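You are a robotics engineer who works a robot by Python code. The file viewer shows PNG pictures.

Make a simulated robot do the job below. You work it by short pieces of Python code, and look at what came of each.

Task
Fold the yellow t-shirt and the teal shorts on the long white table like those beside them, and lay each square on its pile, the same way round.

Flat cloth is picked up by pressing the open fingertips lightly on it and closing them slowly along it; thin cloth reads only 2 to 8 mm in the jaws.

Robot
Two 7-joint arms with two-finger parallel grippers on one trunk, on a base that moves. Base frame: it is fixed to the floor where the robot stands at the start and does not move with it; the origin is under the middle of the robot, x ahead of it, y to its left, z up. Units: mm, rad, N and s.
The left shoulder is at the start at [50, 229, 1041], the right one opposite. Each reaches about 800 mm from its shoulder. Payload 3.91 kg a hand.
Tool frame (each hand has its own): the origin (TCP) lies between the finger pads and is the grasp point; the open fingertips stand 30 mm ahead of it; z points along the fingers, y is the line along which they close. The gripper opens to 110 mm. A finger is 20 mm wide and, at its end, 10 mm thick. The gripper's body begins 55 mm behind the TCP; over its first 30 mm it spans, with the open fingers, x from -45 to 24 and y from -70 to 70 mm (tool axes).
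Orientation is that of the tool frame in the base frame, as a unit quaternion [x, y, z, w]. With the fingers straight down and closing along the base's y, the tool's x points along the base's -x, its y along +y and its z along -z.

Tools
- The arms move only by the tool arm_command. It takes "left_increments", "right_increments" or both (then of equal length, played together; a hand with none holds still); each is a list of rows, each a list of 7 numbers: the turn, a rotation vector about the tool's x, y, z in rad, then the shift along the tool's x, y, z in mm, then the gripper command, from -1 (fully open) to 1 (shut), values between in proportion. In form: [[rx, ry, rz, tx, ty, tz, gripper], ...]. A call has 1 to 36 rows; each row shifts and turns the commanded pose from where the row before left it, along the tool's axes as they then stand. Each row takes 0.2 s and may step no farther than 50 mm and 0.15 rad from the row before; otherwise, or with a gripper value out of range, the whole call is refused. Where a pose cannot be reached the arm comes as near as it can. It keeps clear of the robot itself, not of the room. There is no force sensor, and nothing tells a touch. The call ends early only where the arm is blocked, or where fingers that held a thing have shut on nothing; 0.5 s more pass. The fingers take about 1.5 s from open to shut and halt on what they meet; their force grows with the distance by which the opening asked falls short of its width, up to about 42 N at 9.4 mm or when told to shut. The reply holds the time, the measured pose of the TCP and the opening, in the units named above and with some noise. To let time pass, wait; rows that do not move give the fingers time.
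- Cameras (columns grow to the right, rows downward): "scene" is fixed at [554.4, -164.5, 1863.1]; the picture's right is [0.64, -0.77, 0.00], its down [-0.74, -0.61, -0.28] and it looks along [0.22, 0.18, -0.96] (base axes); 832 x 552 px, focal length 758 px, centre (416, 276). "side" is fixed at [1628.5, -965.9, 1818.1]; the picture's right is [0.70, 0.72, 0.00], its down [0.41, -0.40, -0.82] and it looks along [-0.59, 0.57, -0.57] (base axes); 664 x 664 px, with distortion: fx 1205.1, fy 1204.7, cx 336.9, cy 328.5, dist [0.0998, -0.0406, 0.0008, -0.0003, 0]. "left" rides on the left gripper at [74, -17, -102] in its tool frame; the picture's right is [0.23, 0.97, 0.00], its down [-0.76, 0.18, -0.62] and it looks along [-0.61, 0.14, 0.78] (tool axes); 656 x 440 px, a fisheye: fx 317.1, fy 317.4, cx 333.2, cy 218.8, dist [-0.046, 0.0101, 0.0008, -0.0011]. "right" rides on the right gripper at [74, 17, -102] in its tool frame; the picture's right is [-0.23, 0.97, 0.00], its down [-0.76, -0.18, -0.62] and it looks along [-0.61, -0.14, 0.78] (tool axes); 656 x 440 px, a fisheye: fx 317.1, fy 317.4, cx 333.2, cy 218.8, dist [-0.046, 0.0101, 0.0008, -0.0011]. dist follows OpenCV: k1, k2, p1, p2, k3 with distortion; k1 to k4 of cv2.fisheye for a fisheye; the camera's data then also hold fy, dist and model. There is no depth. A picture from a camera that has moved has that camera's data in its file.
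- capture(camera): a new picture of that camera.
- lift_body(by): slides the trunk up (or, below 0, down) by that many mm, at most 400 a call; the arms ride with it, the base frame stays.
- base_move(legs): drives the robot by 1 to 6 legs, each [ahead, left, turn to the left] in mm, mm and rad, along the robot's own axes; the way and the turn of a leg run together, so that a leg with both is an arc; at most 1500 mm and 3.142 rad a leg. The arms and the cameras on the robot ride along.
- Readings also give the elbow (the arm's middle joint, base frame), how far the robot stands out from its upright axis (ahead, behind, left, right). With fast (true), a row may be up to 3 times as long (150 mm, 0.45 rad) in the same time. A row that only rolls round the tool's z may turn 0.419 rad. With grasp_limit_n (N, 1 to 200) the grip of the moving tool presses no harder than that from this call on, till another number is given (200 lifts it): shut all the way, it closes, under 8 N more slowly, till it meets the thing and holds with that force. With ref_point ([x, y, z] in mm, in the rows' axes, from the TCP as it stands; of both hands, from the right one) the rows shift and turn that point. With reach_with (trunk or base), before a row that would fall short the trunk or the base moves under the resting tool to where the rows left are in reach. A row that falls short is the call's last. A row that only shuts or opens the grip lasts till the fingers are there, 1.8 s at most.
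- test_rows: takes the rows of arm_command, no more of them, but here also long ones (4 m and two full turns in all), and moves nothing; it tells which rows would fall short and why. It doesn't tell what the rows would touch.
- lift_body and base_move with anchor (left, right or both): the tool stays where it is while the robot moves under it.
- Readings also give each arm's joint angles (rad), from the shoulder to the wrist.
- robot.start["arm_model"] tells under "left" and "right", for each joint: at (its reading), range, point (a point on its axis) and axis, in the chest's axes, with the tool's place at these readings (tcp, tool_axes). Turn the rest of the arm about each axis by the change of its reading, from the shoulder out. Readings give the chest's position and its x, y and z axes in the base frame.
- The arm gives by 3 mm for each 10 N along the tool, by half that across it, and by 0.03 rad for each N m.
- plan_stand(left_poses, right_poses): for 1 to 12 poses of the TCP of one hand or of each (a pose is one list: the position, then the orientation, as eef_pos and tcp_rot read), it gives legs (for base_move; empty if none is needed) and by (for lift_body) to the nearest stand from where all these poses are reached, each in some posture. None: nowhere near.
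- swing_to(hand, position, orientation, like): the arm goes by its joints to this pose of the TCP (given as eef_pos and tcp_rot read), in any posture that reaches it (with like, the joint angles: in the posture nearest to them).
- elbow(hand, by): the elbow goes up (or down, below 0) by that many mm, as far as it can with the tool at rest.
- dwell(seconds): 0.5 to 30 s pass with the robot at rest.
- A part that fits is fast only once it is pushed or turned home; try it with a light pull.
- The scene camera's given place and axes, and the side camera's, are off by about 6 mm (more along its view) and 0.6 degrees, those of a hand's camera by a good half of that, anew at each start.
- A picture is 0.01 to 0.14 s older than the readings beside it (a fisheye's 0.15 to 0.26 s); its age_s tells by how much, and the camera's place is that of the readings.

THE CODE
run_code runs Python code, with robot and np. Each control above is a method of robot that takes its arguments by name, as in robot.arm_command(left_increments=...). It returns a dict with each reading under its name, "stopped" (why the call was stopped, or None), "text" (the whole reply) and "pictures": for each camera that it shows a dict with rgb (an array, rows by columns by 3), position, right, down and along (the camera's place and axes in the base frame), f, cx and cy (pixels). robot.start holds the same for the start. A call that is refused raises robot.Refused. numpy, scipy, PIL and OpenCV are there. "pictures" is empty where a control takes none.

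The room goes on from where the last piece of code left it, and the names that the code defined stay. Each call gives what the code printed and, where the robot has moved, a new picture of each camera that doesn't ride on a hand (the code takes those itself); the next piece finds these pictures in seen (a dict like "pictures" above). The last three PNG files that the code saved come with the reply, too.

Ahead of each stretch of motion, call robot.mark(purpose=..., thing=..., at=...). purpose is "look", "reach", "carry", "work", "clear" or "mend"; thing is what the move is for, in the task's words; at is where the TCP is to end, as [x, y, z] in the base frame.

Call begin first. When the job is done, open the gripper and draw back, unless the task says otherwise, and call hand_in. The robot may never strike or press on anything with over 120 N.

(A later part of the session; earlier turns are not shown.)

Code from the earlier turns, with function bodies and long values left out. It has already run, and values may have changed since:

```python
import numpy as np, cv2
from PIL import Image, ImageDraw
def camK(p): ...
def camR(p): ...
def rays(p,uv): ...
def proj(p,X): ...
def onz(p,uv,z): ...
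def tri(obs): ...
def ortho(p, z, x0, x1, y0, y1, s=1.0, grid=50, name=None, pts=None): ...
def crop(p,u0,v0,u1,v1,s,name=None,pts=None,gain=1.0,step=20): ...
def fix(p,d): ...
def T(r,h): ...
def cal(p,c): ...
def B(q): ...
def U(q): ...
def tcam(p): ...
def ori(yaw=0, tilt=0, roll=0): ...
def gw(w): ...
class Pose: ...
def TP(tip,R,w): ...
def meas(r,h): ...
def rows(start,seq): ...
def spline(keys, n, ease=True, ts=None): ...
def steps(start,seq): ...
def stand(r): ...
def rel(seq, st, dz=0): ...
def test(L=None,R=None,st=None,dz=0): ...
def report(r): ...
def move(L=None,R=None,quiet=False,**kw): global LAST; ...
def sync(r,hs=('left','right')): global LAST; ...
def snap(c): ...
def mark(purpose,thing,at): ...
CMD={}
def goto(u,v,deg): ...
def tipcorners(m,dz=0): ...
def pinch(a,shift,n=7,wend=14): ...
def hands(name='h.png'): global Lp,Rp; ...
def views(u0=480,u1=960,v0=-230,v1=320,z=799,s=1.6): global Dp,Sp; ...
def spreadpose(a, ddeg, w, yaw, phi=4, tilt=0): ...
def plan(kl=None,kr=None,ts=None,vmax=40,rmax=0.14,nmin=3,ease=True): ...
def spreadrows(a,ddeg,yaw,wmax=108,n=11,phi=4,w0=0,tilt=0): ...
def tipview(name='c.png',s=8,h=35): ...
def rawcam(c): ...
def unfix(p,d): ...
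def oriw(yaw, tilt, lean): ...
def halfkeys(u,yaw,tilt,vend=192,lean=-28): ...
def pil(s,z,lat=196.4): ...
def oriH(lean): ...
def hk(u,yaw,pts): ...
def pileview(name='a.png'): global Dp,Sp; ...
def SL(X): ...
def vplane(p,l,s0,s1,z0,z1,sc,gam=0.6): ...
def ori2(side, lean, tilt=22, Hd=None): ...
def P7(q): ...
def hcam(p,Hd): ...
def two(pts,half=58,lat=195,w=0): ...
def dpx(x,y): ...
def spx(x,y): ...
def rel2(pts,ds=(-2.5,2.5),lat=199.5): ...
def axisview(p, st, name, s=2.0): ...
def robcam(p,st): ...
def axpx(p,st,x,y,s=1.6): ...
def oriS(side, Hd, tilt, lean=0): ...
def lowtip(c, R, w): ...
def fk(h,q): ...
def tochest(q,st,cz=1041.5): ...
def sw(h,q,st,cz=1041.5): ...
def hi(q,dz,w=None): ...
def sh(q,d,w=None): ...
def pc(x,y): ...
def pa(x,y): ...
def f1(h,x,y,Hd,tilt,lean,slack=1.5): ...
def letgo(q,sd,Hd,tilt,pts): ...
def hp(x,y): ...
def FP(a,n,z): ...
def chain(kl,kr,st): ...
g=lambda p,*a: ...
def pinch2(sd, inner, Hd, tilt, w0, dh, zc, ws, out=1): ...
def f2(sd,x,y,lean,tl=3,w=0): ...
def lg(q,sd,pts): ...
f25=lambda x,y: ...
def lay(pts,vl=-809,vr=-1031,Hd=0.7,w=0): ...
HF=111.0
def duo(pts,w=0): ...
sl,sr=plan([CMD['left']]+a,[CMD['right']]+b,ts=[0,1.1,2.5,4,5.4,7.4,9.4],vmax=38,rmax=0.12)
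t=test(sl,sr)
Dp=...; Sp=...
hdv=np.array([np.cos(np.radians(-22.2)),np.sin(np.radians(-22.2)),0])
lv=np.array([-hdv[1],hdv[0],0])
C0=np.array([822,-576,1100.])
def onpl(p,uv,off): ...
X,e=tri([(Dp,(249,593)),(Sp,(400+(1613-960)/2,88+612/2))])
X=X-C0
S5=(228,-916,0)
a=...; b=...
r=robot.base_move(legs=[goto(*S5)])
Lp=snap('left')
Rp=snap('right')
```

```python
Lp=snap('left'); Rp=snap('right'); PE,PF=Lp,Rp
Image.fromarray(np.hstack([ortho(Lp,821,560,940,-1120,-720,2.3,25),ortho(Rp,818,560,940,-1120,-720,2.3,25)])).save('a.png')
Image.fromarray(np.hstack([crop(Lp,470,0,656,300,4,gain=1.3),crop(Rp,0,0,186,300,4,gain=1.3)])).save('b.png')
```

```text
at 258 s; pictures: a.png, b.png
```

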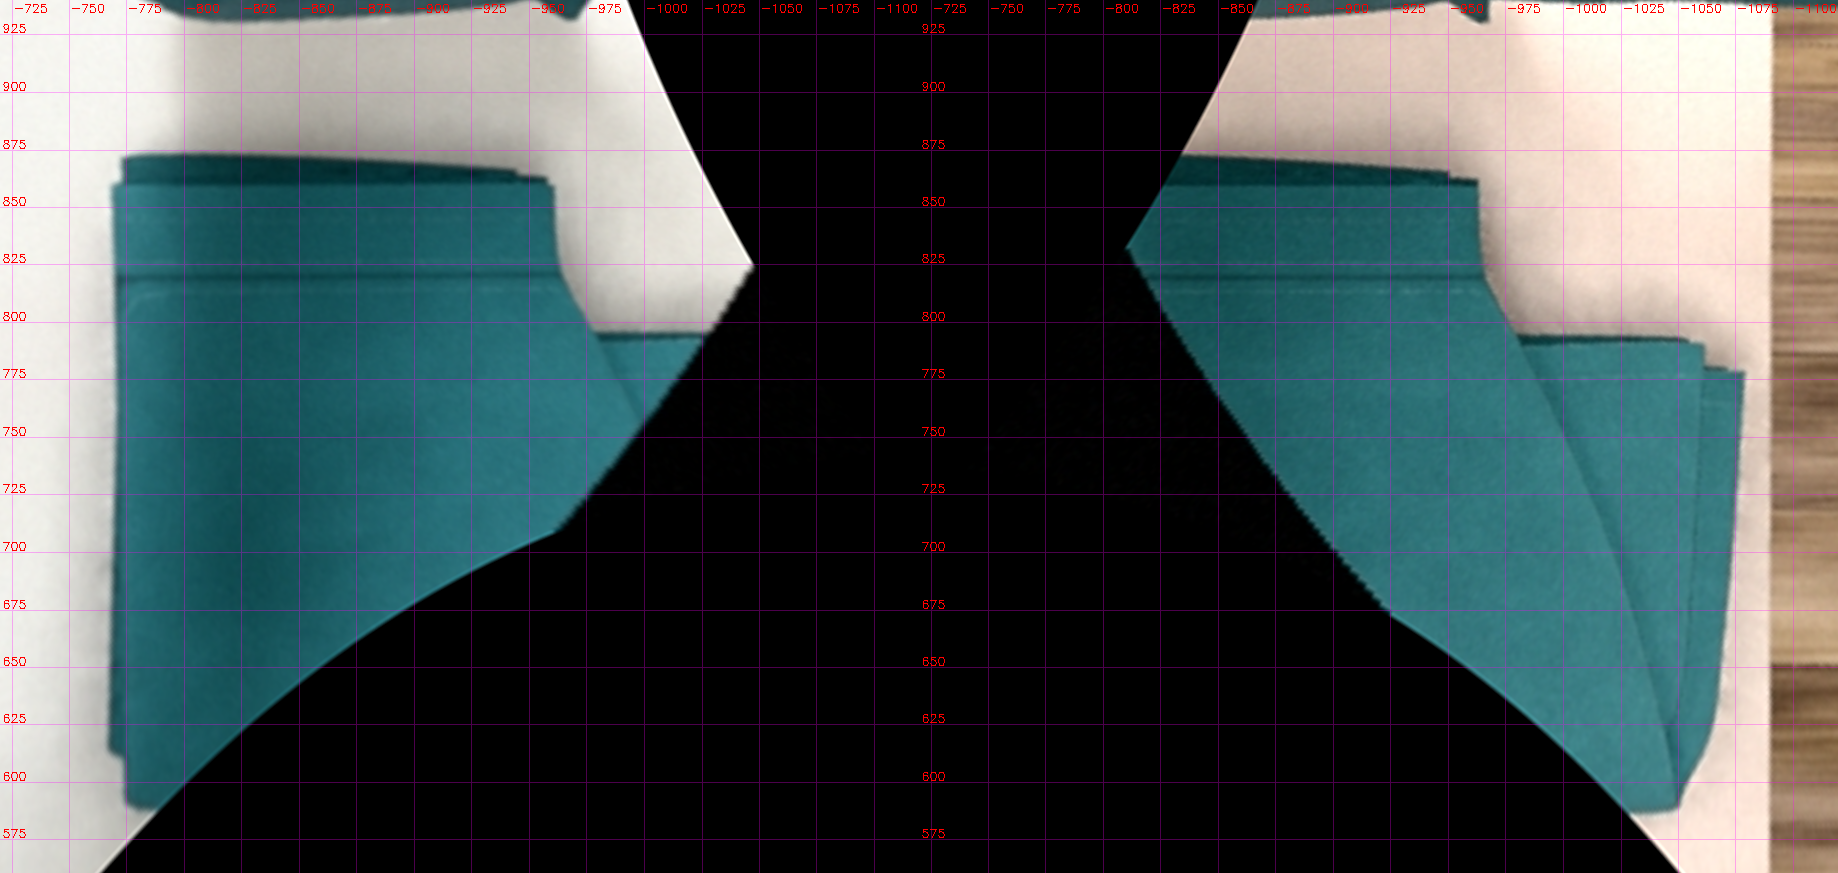

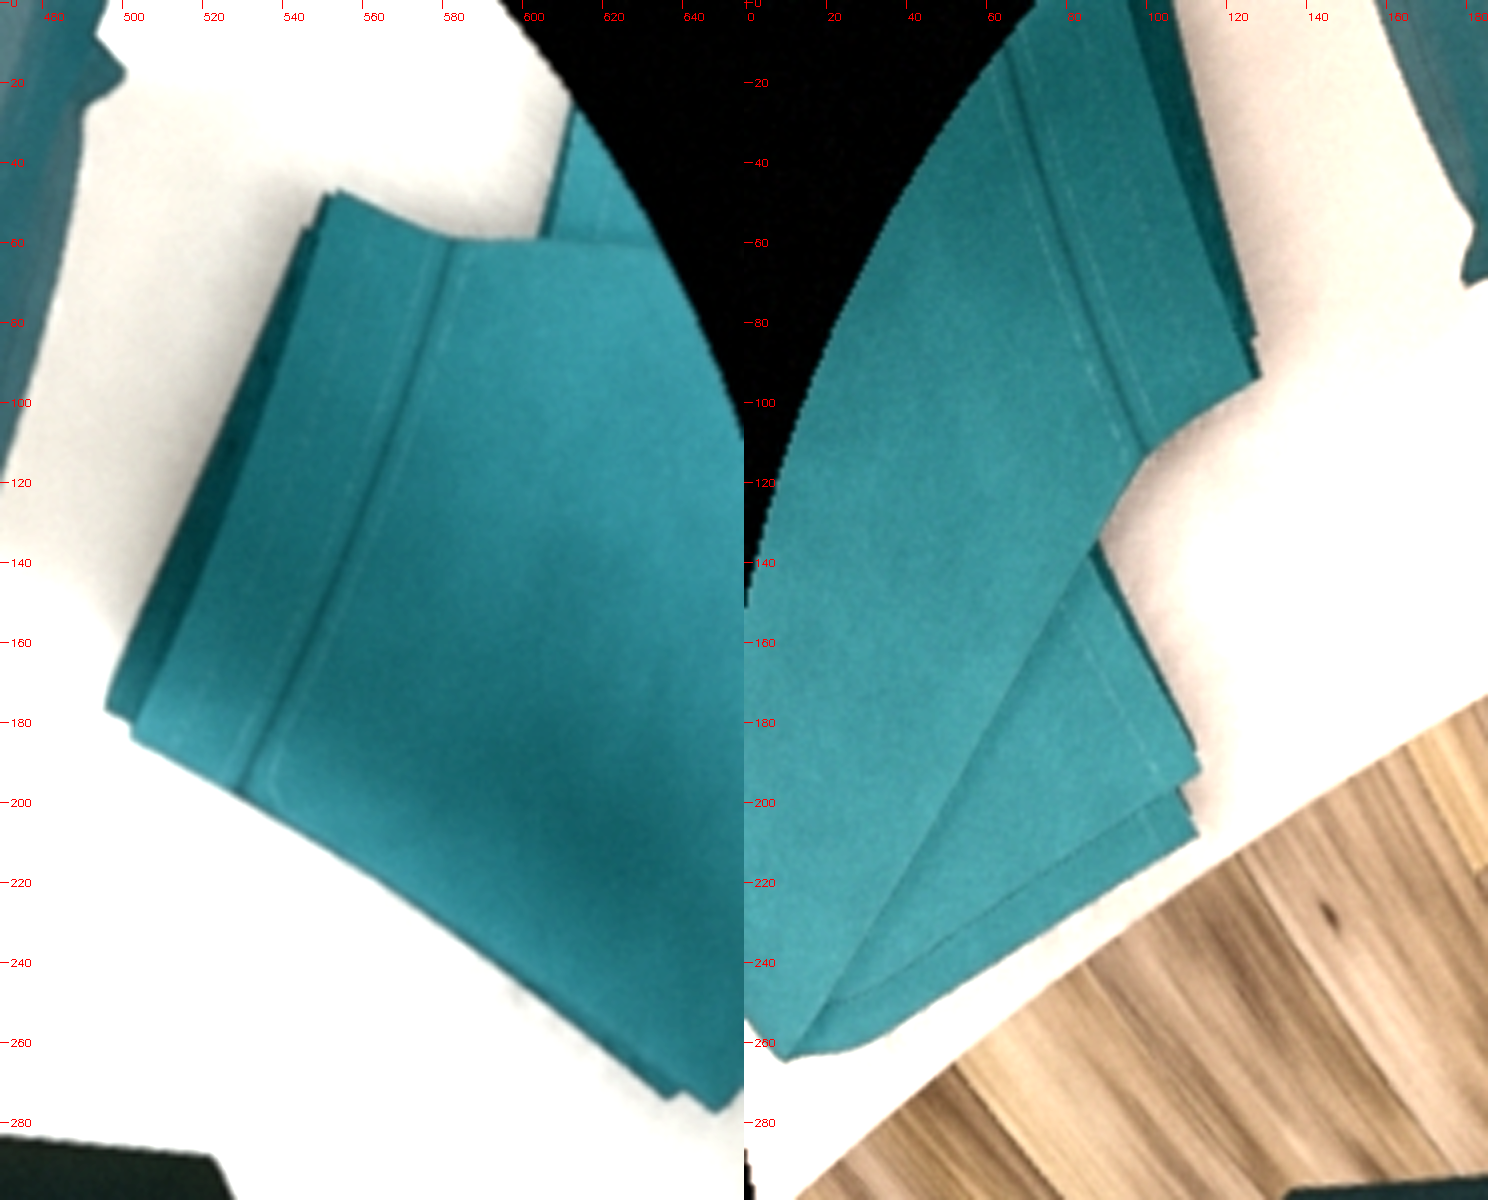

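```python
a,b=duo([(938,-925,1062,0.2,41,3),(916,-922,1024,0.6,42,3),(882,-922,991,0.6,42,4),(843,-922,968,0.6,40,5),(748,-922,918,0.6,36,7),(680,-922,878,0.6,32,8),(642,-922,858,0.6,30,8)])
sl,sr=plan([CMD['left']]+a,[CMD['right']]+b,vmax=28)
t=test(sl,sr); print(len(sl),t)
if t.startswith('every'):
    mark('carry','teal shorts',[float(x) for x in sr[-1].p])
    r=move(sl,sr)
    Lp=snap('left'); Rp=snap('right'); Image.fromarray(np.hstack([Lp['rgb'],Rp['rgb']])).save('h.png')
    Image.fromarray(np.hstack([ortho(Lp,830,560,940,-1120,-720,2.3,25),ortho(Rp,826,560,940,-1120,-720,2.3,25)])).save('a.png')
    Sp=snap('scene'); Dp=snap('side')
    Image.fromarray(np.hstack([crop(Sp,752,410,832,552,6),crop(Dp,0,522,120,664,6)])).save('b.png')
```

```text
19 every row is in reach
t 262.5 stopped None stand [ 214.4 -899.7   -2. ] chest z 1043.1
left tip [ 640.6 -811.8  858.9] z-axis [ 50. -13. -86.] y-axis [-86.  -1. -50.] w 6.0 | err [-0.2 -0.8  0.9] rot 0.004 | q [1.78, 0.74, -1.77, 2.31, -2.04, 1.32, 0.09] elb [ 513.2 -485.  1089.1]
right tip [  642.5 -1033.1   859.2] z-axis [ 50.  15. -86.] y-axis [86.  1. 50.] w 7.0 | err [-0.6 -0.1  1.2] rot 0.005 | q [1.93, 0.81, -1.94, 2.3, -1.99, 1.13, -0.04] elb [  462.  -1349.5  1117.2]
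at 263 s; pictures: scene, side, h.png, a.png, b.png
```

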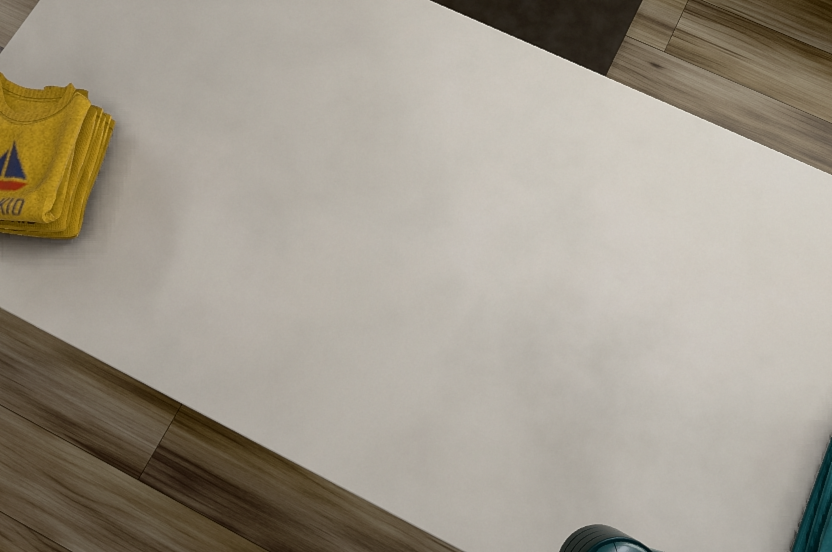

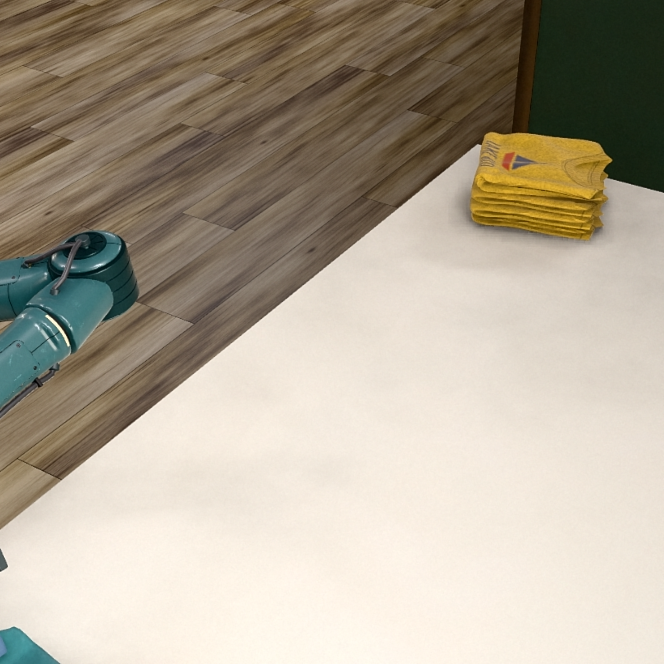

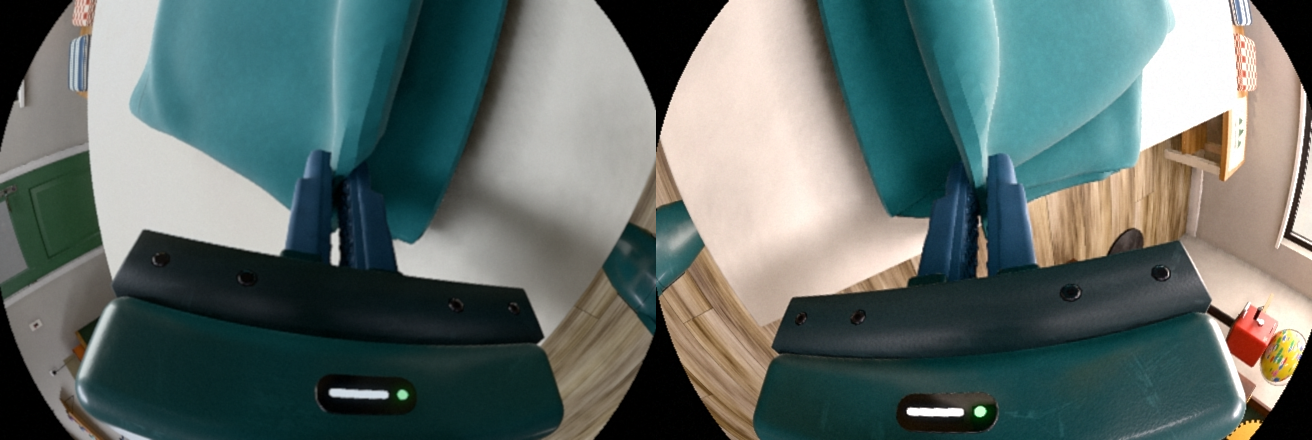

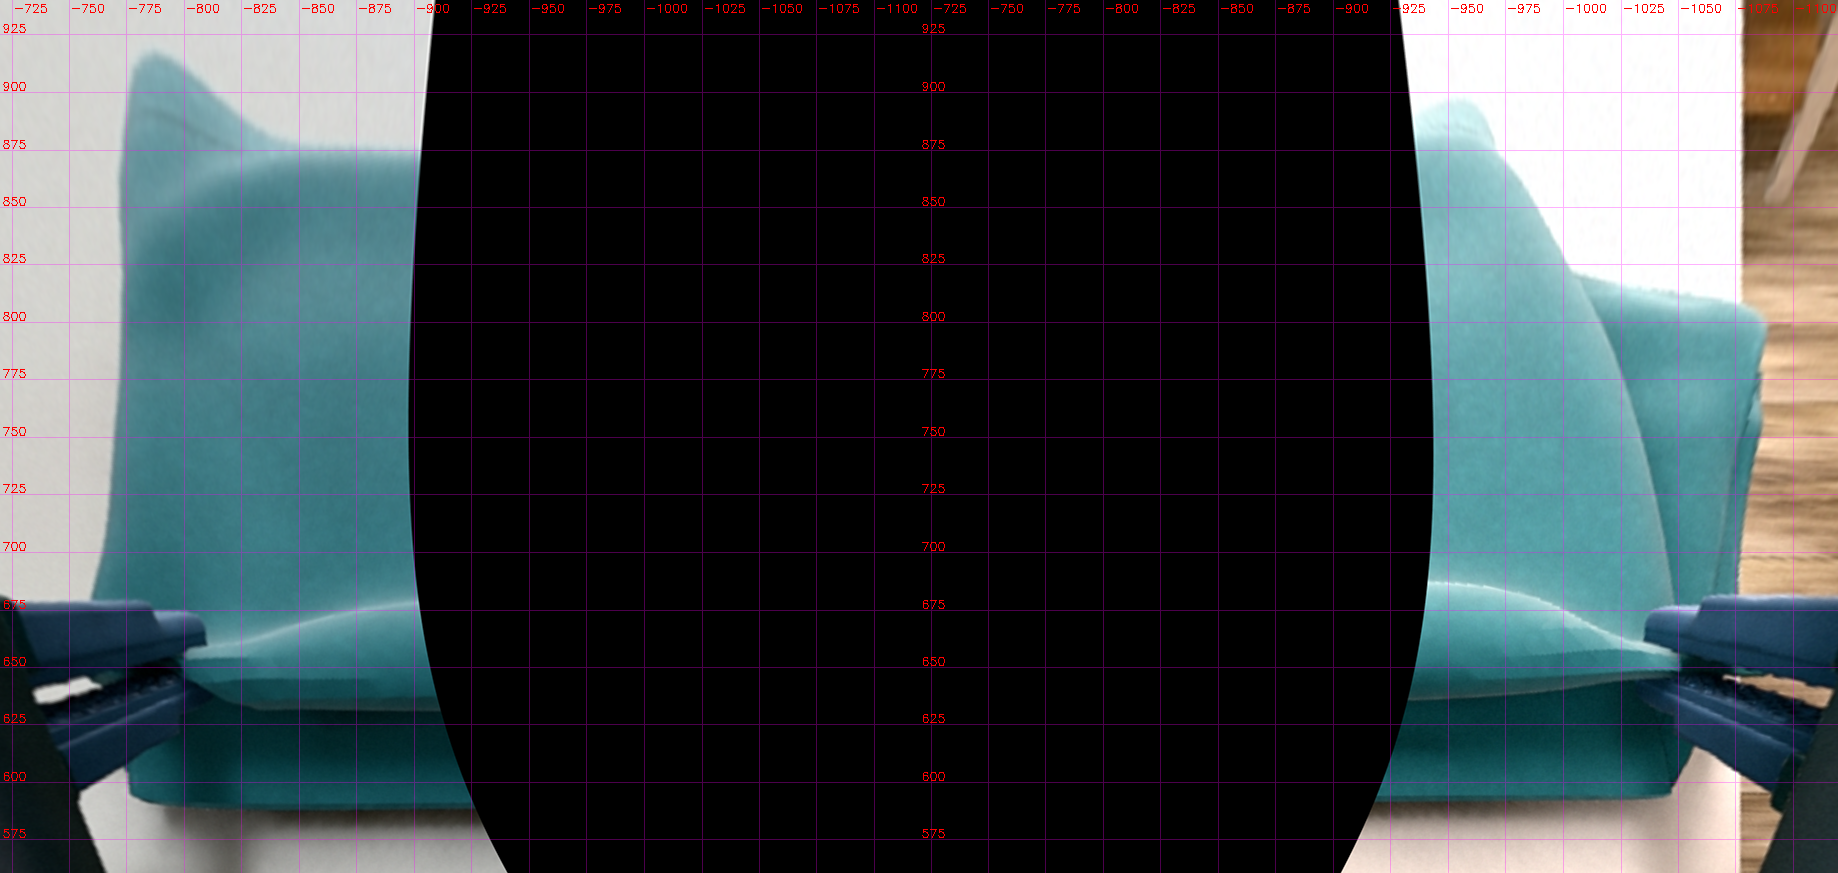

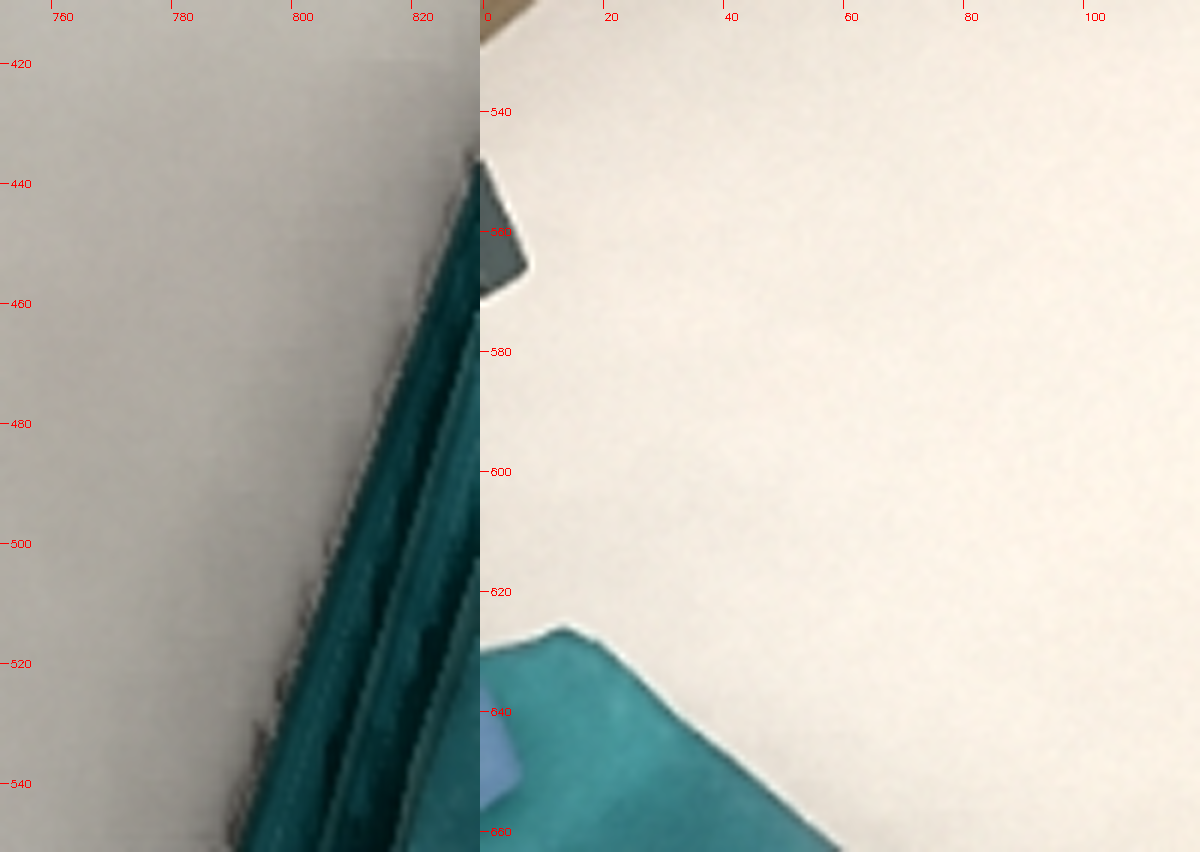

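```python
Image.fromarray(np.hstack([crop(Lp,110,0,290,200,5,gain=1.1),crop(Rp,350,0,530,200,5,gain=0.95)])).save('a.png')
print(Lp['position'],Rp['position'])
```

```text
[ 585.2 -870.3  995.3] [ 588.  -975.1  992.4]
at 263 s; pictures: a.png
```

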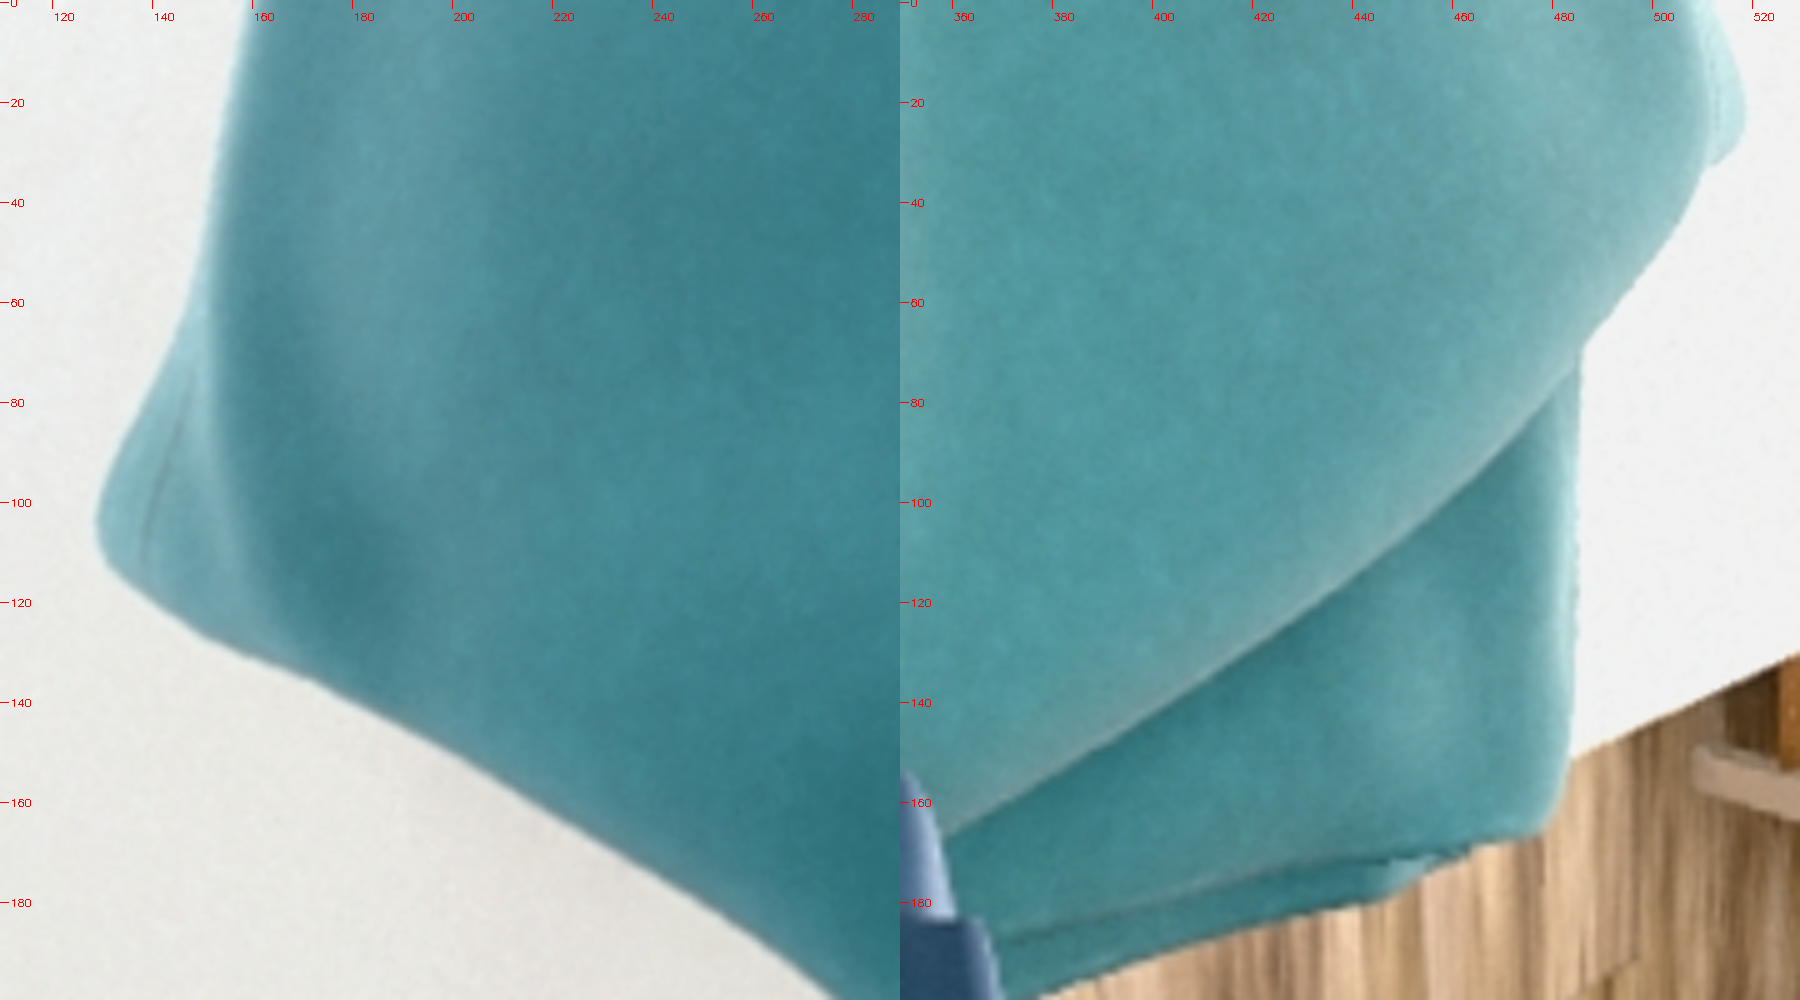

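```python
L_a,R_a=Lp,Rp
a,b=duo([(614,-922,850,0.6,14,8)])
sl=spline([CMD['left']]+a,6); sr=spline([CMD['right']]+b,6)
t=test(sl,sr); print(len(sl),t)
if t.startswith('every'):
    r=move(sl,sr)
    Lp=snap('left'); Rp=snap('right'); Image.fromarray(np.hstack([Lp['rgb'],Rp['rgb']])).save('h.png')
    Image.fromarray(np.hstack([ortho(Lp,830,560,940,-1120,-720,2.3,25),ortho(Rp,826,560,940,-1120,-720,2.3,25)])).save('a.png')
    Image.fromarray(np.hstack([crop(Lp,60,0,240,200,5,gain=1.1),crop(Rp,400,0,580,200,5,gain=0.95)])).save('b.png')
    print(Lp['position'],Rp['position'])
```

```text
6 every row is in reach
t 264.3 stopped None stand [ 214.4 -899.7   -2. ] chest z 1043.0
left tip [ 613.4 -811.5  850.9] z-axis [ 25. -14. -96.] y-axis [-97.  -1. -25.] w 6.0 | err [ 0.6 -0.5  0.9] rot 0.006 | q [1.77, 0.75, -1.71, 2.21, -1.7, 1.32, -0.05] elb [ 513.3 -485.1 1087.1]
right tip [  615.2 -1033.5   851.5] z-axis [ 24.  14. -96.] y-axis [97.  1. 24.] w 7.0 | err [ 0.  -0.5  1.5] rot 0.004 | q [1.93, 0.79, -1.9, 2.19, -1.61, 1.18, -0.23] elb [  466.3 -1344.4  1118.2]
[ 597.2 -869.3  998. ] [ 599.1 -975.   994.6]
at 264 s; pictures: scene, side, h.png, a.png, b.png
```

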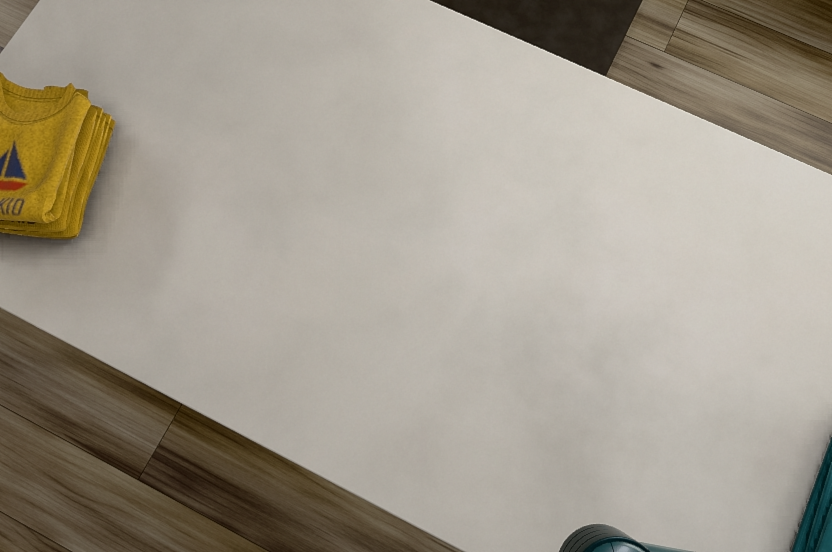

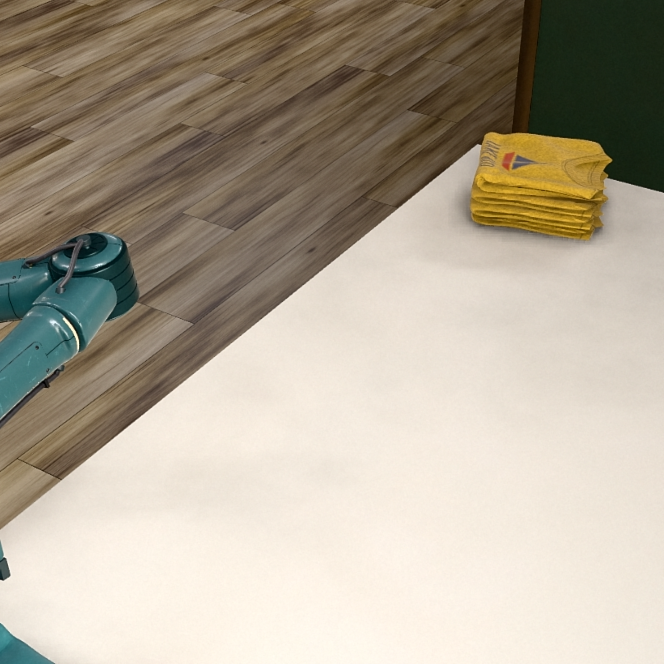

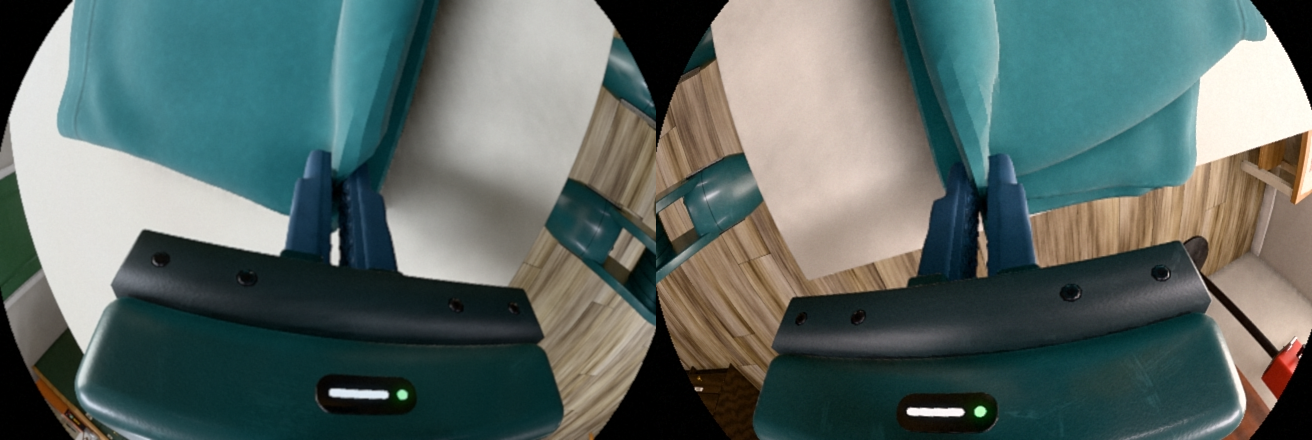

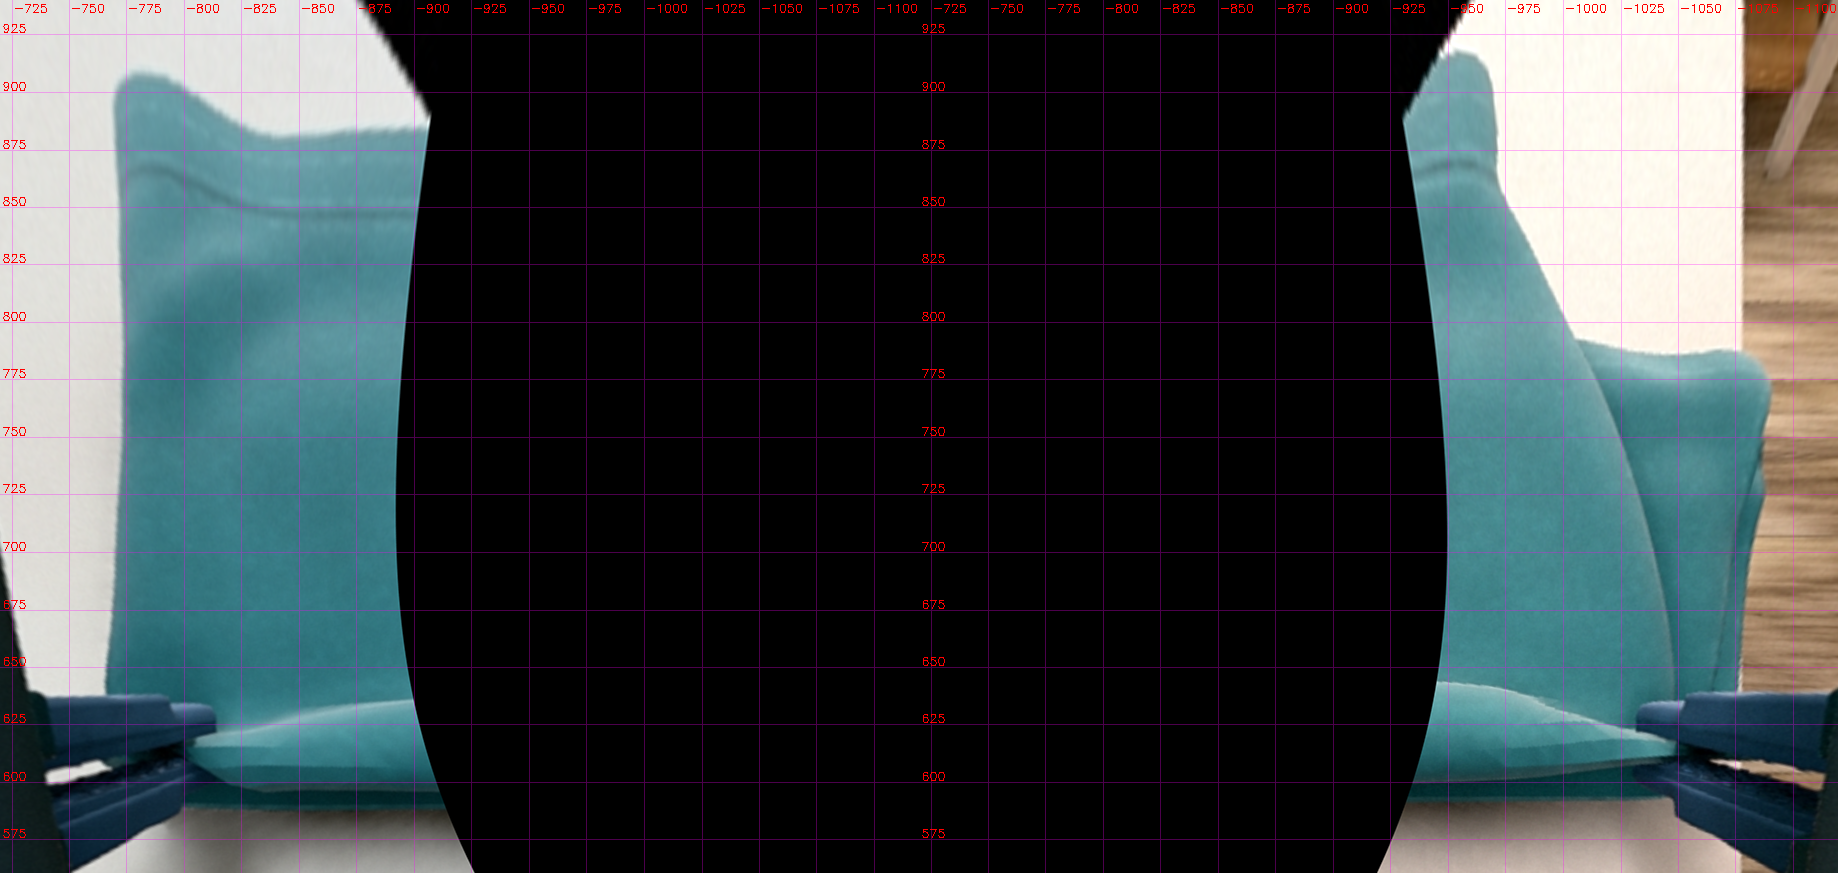

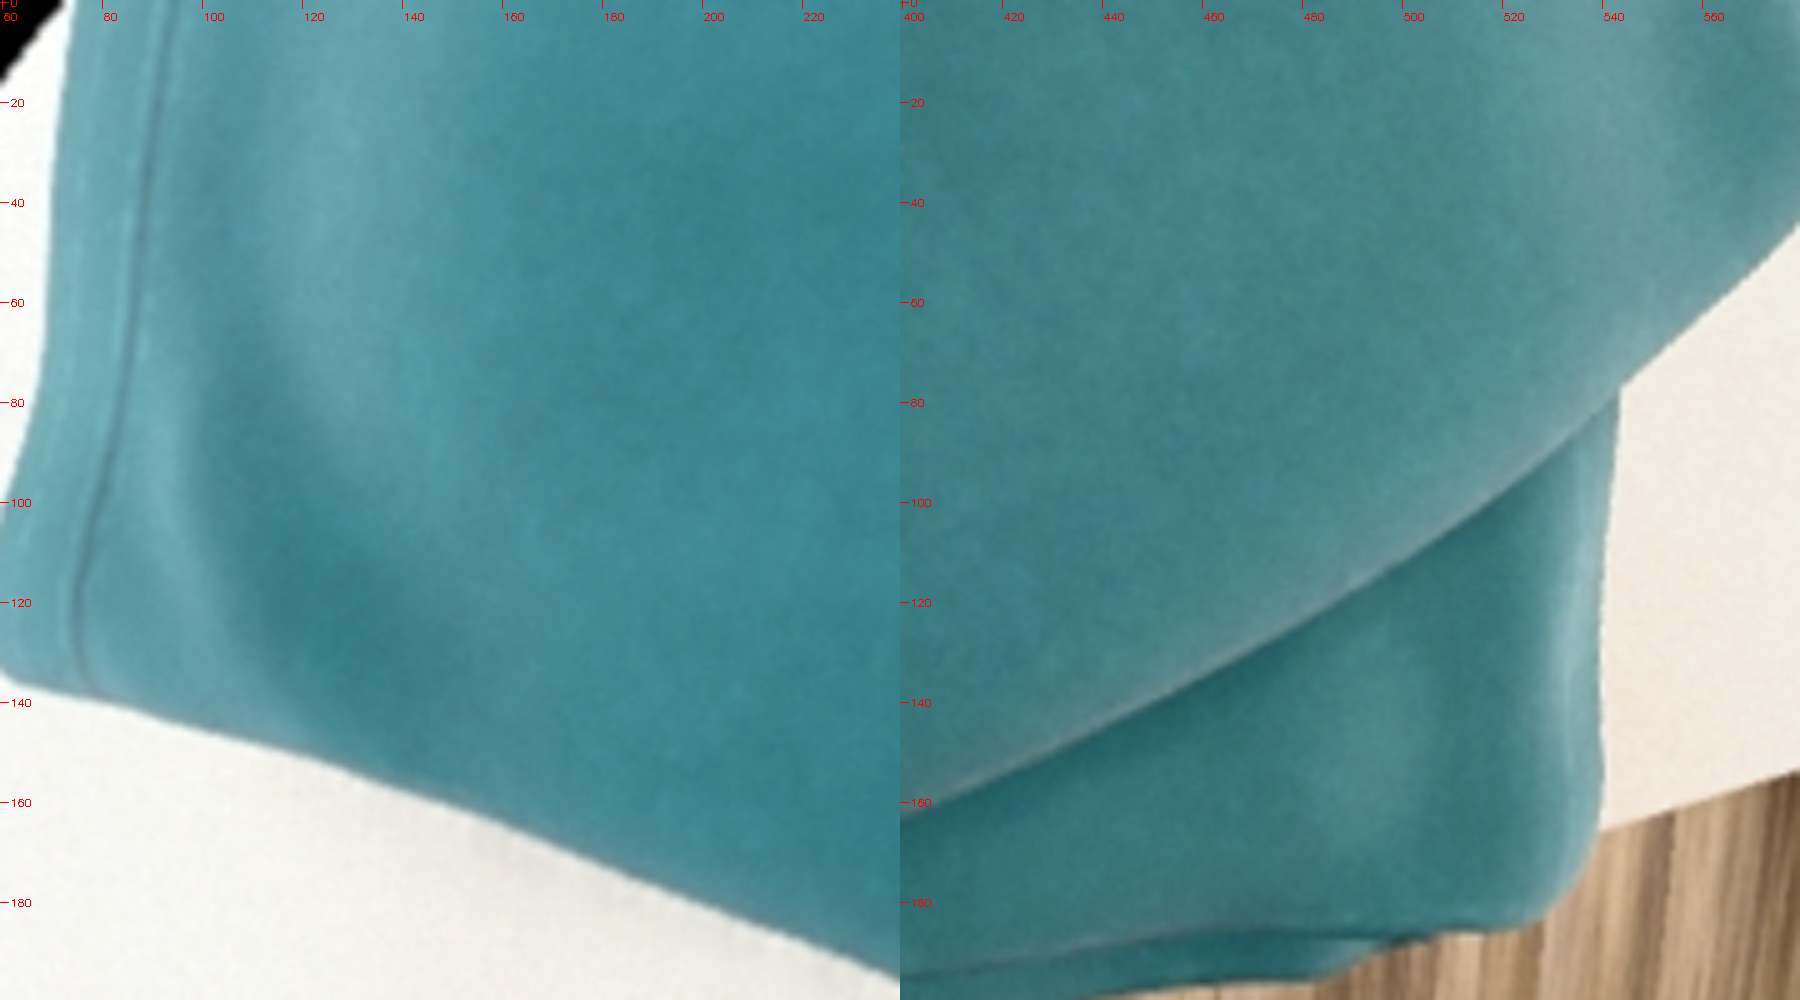

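```python
import inspect
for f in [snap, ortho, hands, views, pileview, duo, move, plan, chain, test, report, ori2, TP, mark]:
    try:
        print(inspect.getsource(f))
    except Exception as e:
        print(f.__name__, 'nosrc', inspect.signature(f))
```

```text
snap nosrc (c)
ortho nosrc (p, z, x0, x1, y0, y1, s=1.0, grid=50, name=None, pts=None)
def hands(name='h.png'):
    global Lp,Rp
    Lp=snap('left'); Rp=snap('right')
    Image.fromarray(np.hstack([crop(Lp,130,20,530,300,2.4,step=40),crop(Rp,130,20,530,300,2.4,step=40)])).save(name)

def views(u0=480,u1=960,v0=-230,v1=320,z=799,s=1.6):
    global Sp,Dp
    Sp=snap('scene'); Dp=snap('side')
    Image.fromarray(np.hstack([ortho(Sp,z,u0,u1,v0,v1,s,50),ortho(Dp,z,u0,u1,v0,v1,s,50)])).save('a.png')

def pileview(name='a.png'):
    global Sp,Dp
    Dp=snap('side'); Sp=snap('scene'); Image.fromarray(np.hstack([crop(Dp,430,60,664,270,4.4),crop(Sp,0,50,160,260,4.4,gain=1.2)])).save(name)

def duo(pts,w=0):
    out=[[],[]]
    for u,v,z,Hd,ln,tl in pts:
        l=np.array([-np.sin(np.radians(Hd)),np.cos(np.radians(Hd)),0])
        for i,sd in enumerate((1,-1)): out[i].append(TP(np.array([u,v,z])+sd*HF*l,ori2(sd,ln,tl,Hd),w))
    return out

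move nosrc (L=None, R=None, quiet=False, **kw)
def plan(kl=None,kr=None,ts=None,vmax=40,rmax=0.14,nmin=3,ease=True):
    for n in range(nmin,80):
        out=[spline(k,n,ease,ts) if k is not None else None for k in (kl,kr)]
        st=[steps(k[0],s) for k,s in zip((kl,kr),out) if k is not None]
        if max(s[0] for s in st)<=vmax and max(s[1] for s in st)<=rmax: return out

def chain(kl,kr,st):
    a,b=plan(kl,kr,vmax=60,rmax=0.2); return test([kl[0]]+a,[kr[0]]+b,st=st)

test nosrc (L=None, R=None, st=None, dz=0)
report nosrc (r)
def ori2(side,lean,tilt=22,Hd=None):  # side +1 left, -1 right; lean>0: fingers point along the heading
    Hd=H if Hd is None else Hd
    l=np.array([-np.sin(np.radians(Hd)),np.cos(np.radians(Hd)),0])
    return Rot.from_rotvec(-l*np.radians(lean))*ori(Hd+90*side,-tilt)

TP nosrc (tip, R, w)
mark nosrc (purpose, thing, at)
at 264 s; pictures: none, as the robot has not moved
```

```python
Lp=snap('left'); Rp=snap('right')
Image.fromarray(np.hstack([Lp['rgb'],Rp['rgb']])).resize((1968,660),Image.LANCZOS).save('h.png')
Image.fromarray(np.hstack([ortho(Lp,830,540,960,-1140,-700,2.0,50),ortho(Rp,830,540,960,-1140,-700,2.0,50)])).save('o.png')
Dp=snap('side'); Sp=snap('scene')
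Image.fromarray(np.hstack([np.pad(Sp['rgb'],((0,112),(0,0),(0,0))),Dp['rgb']])).save('a.png')
print(CMD, stand() if callable(stand) else stand)
print(U(Lp['position']),U(Rp['position']))
```

```text
Traceback (most recent call last):
  File "code127", line 6, in <module>
    print(CMD, stand() if callable(stand) else stand)
               ~~~~~^^
TypeError: stand() missing 1 required positional argument: 'r'
at 264 s; pictures: h.png, o.png, a.png
```

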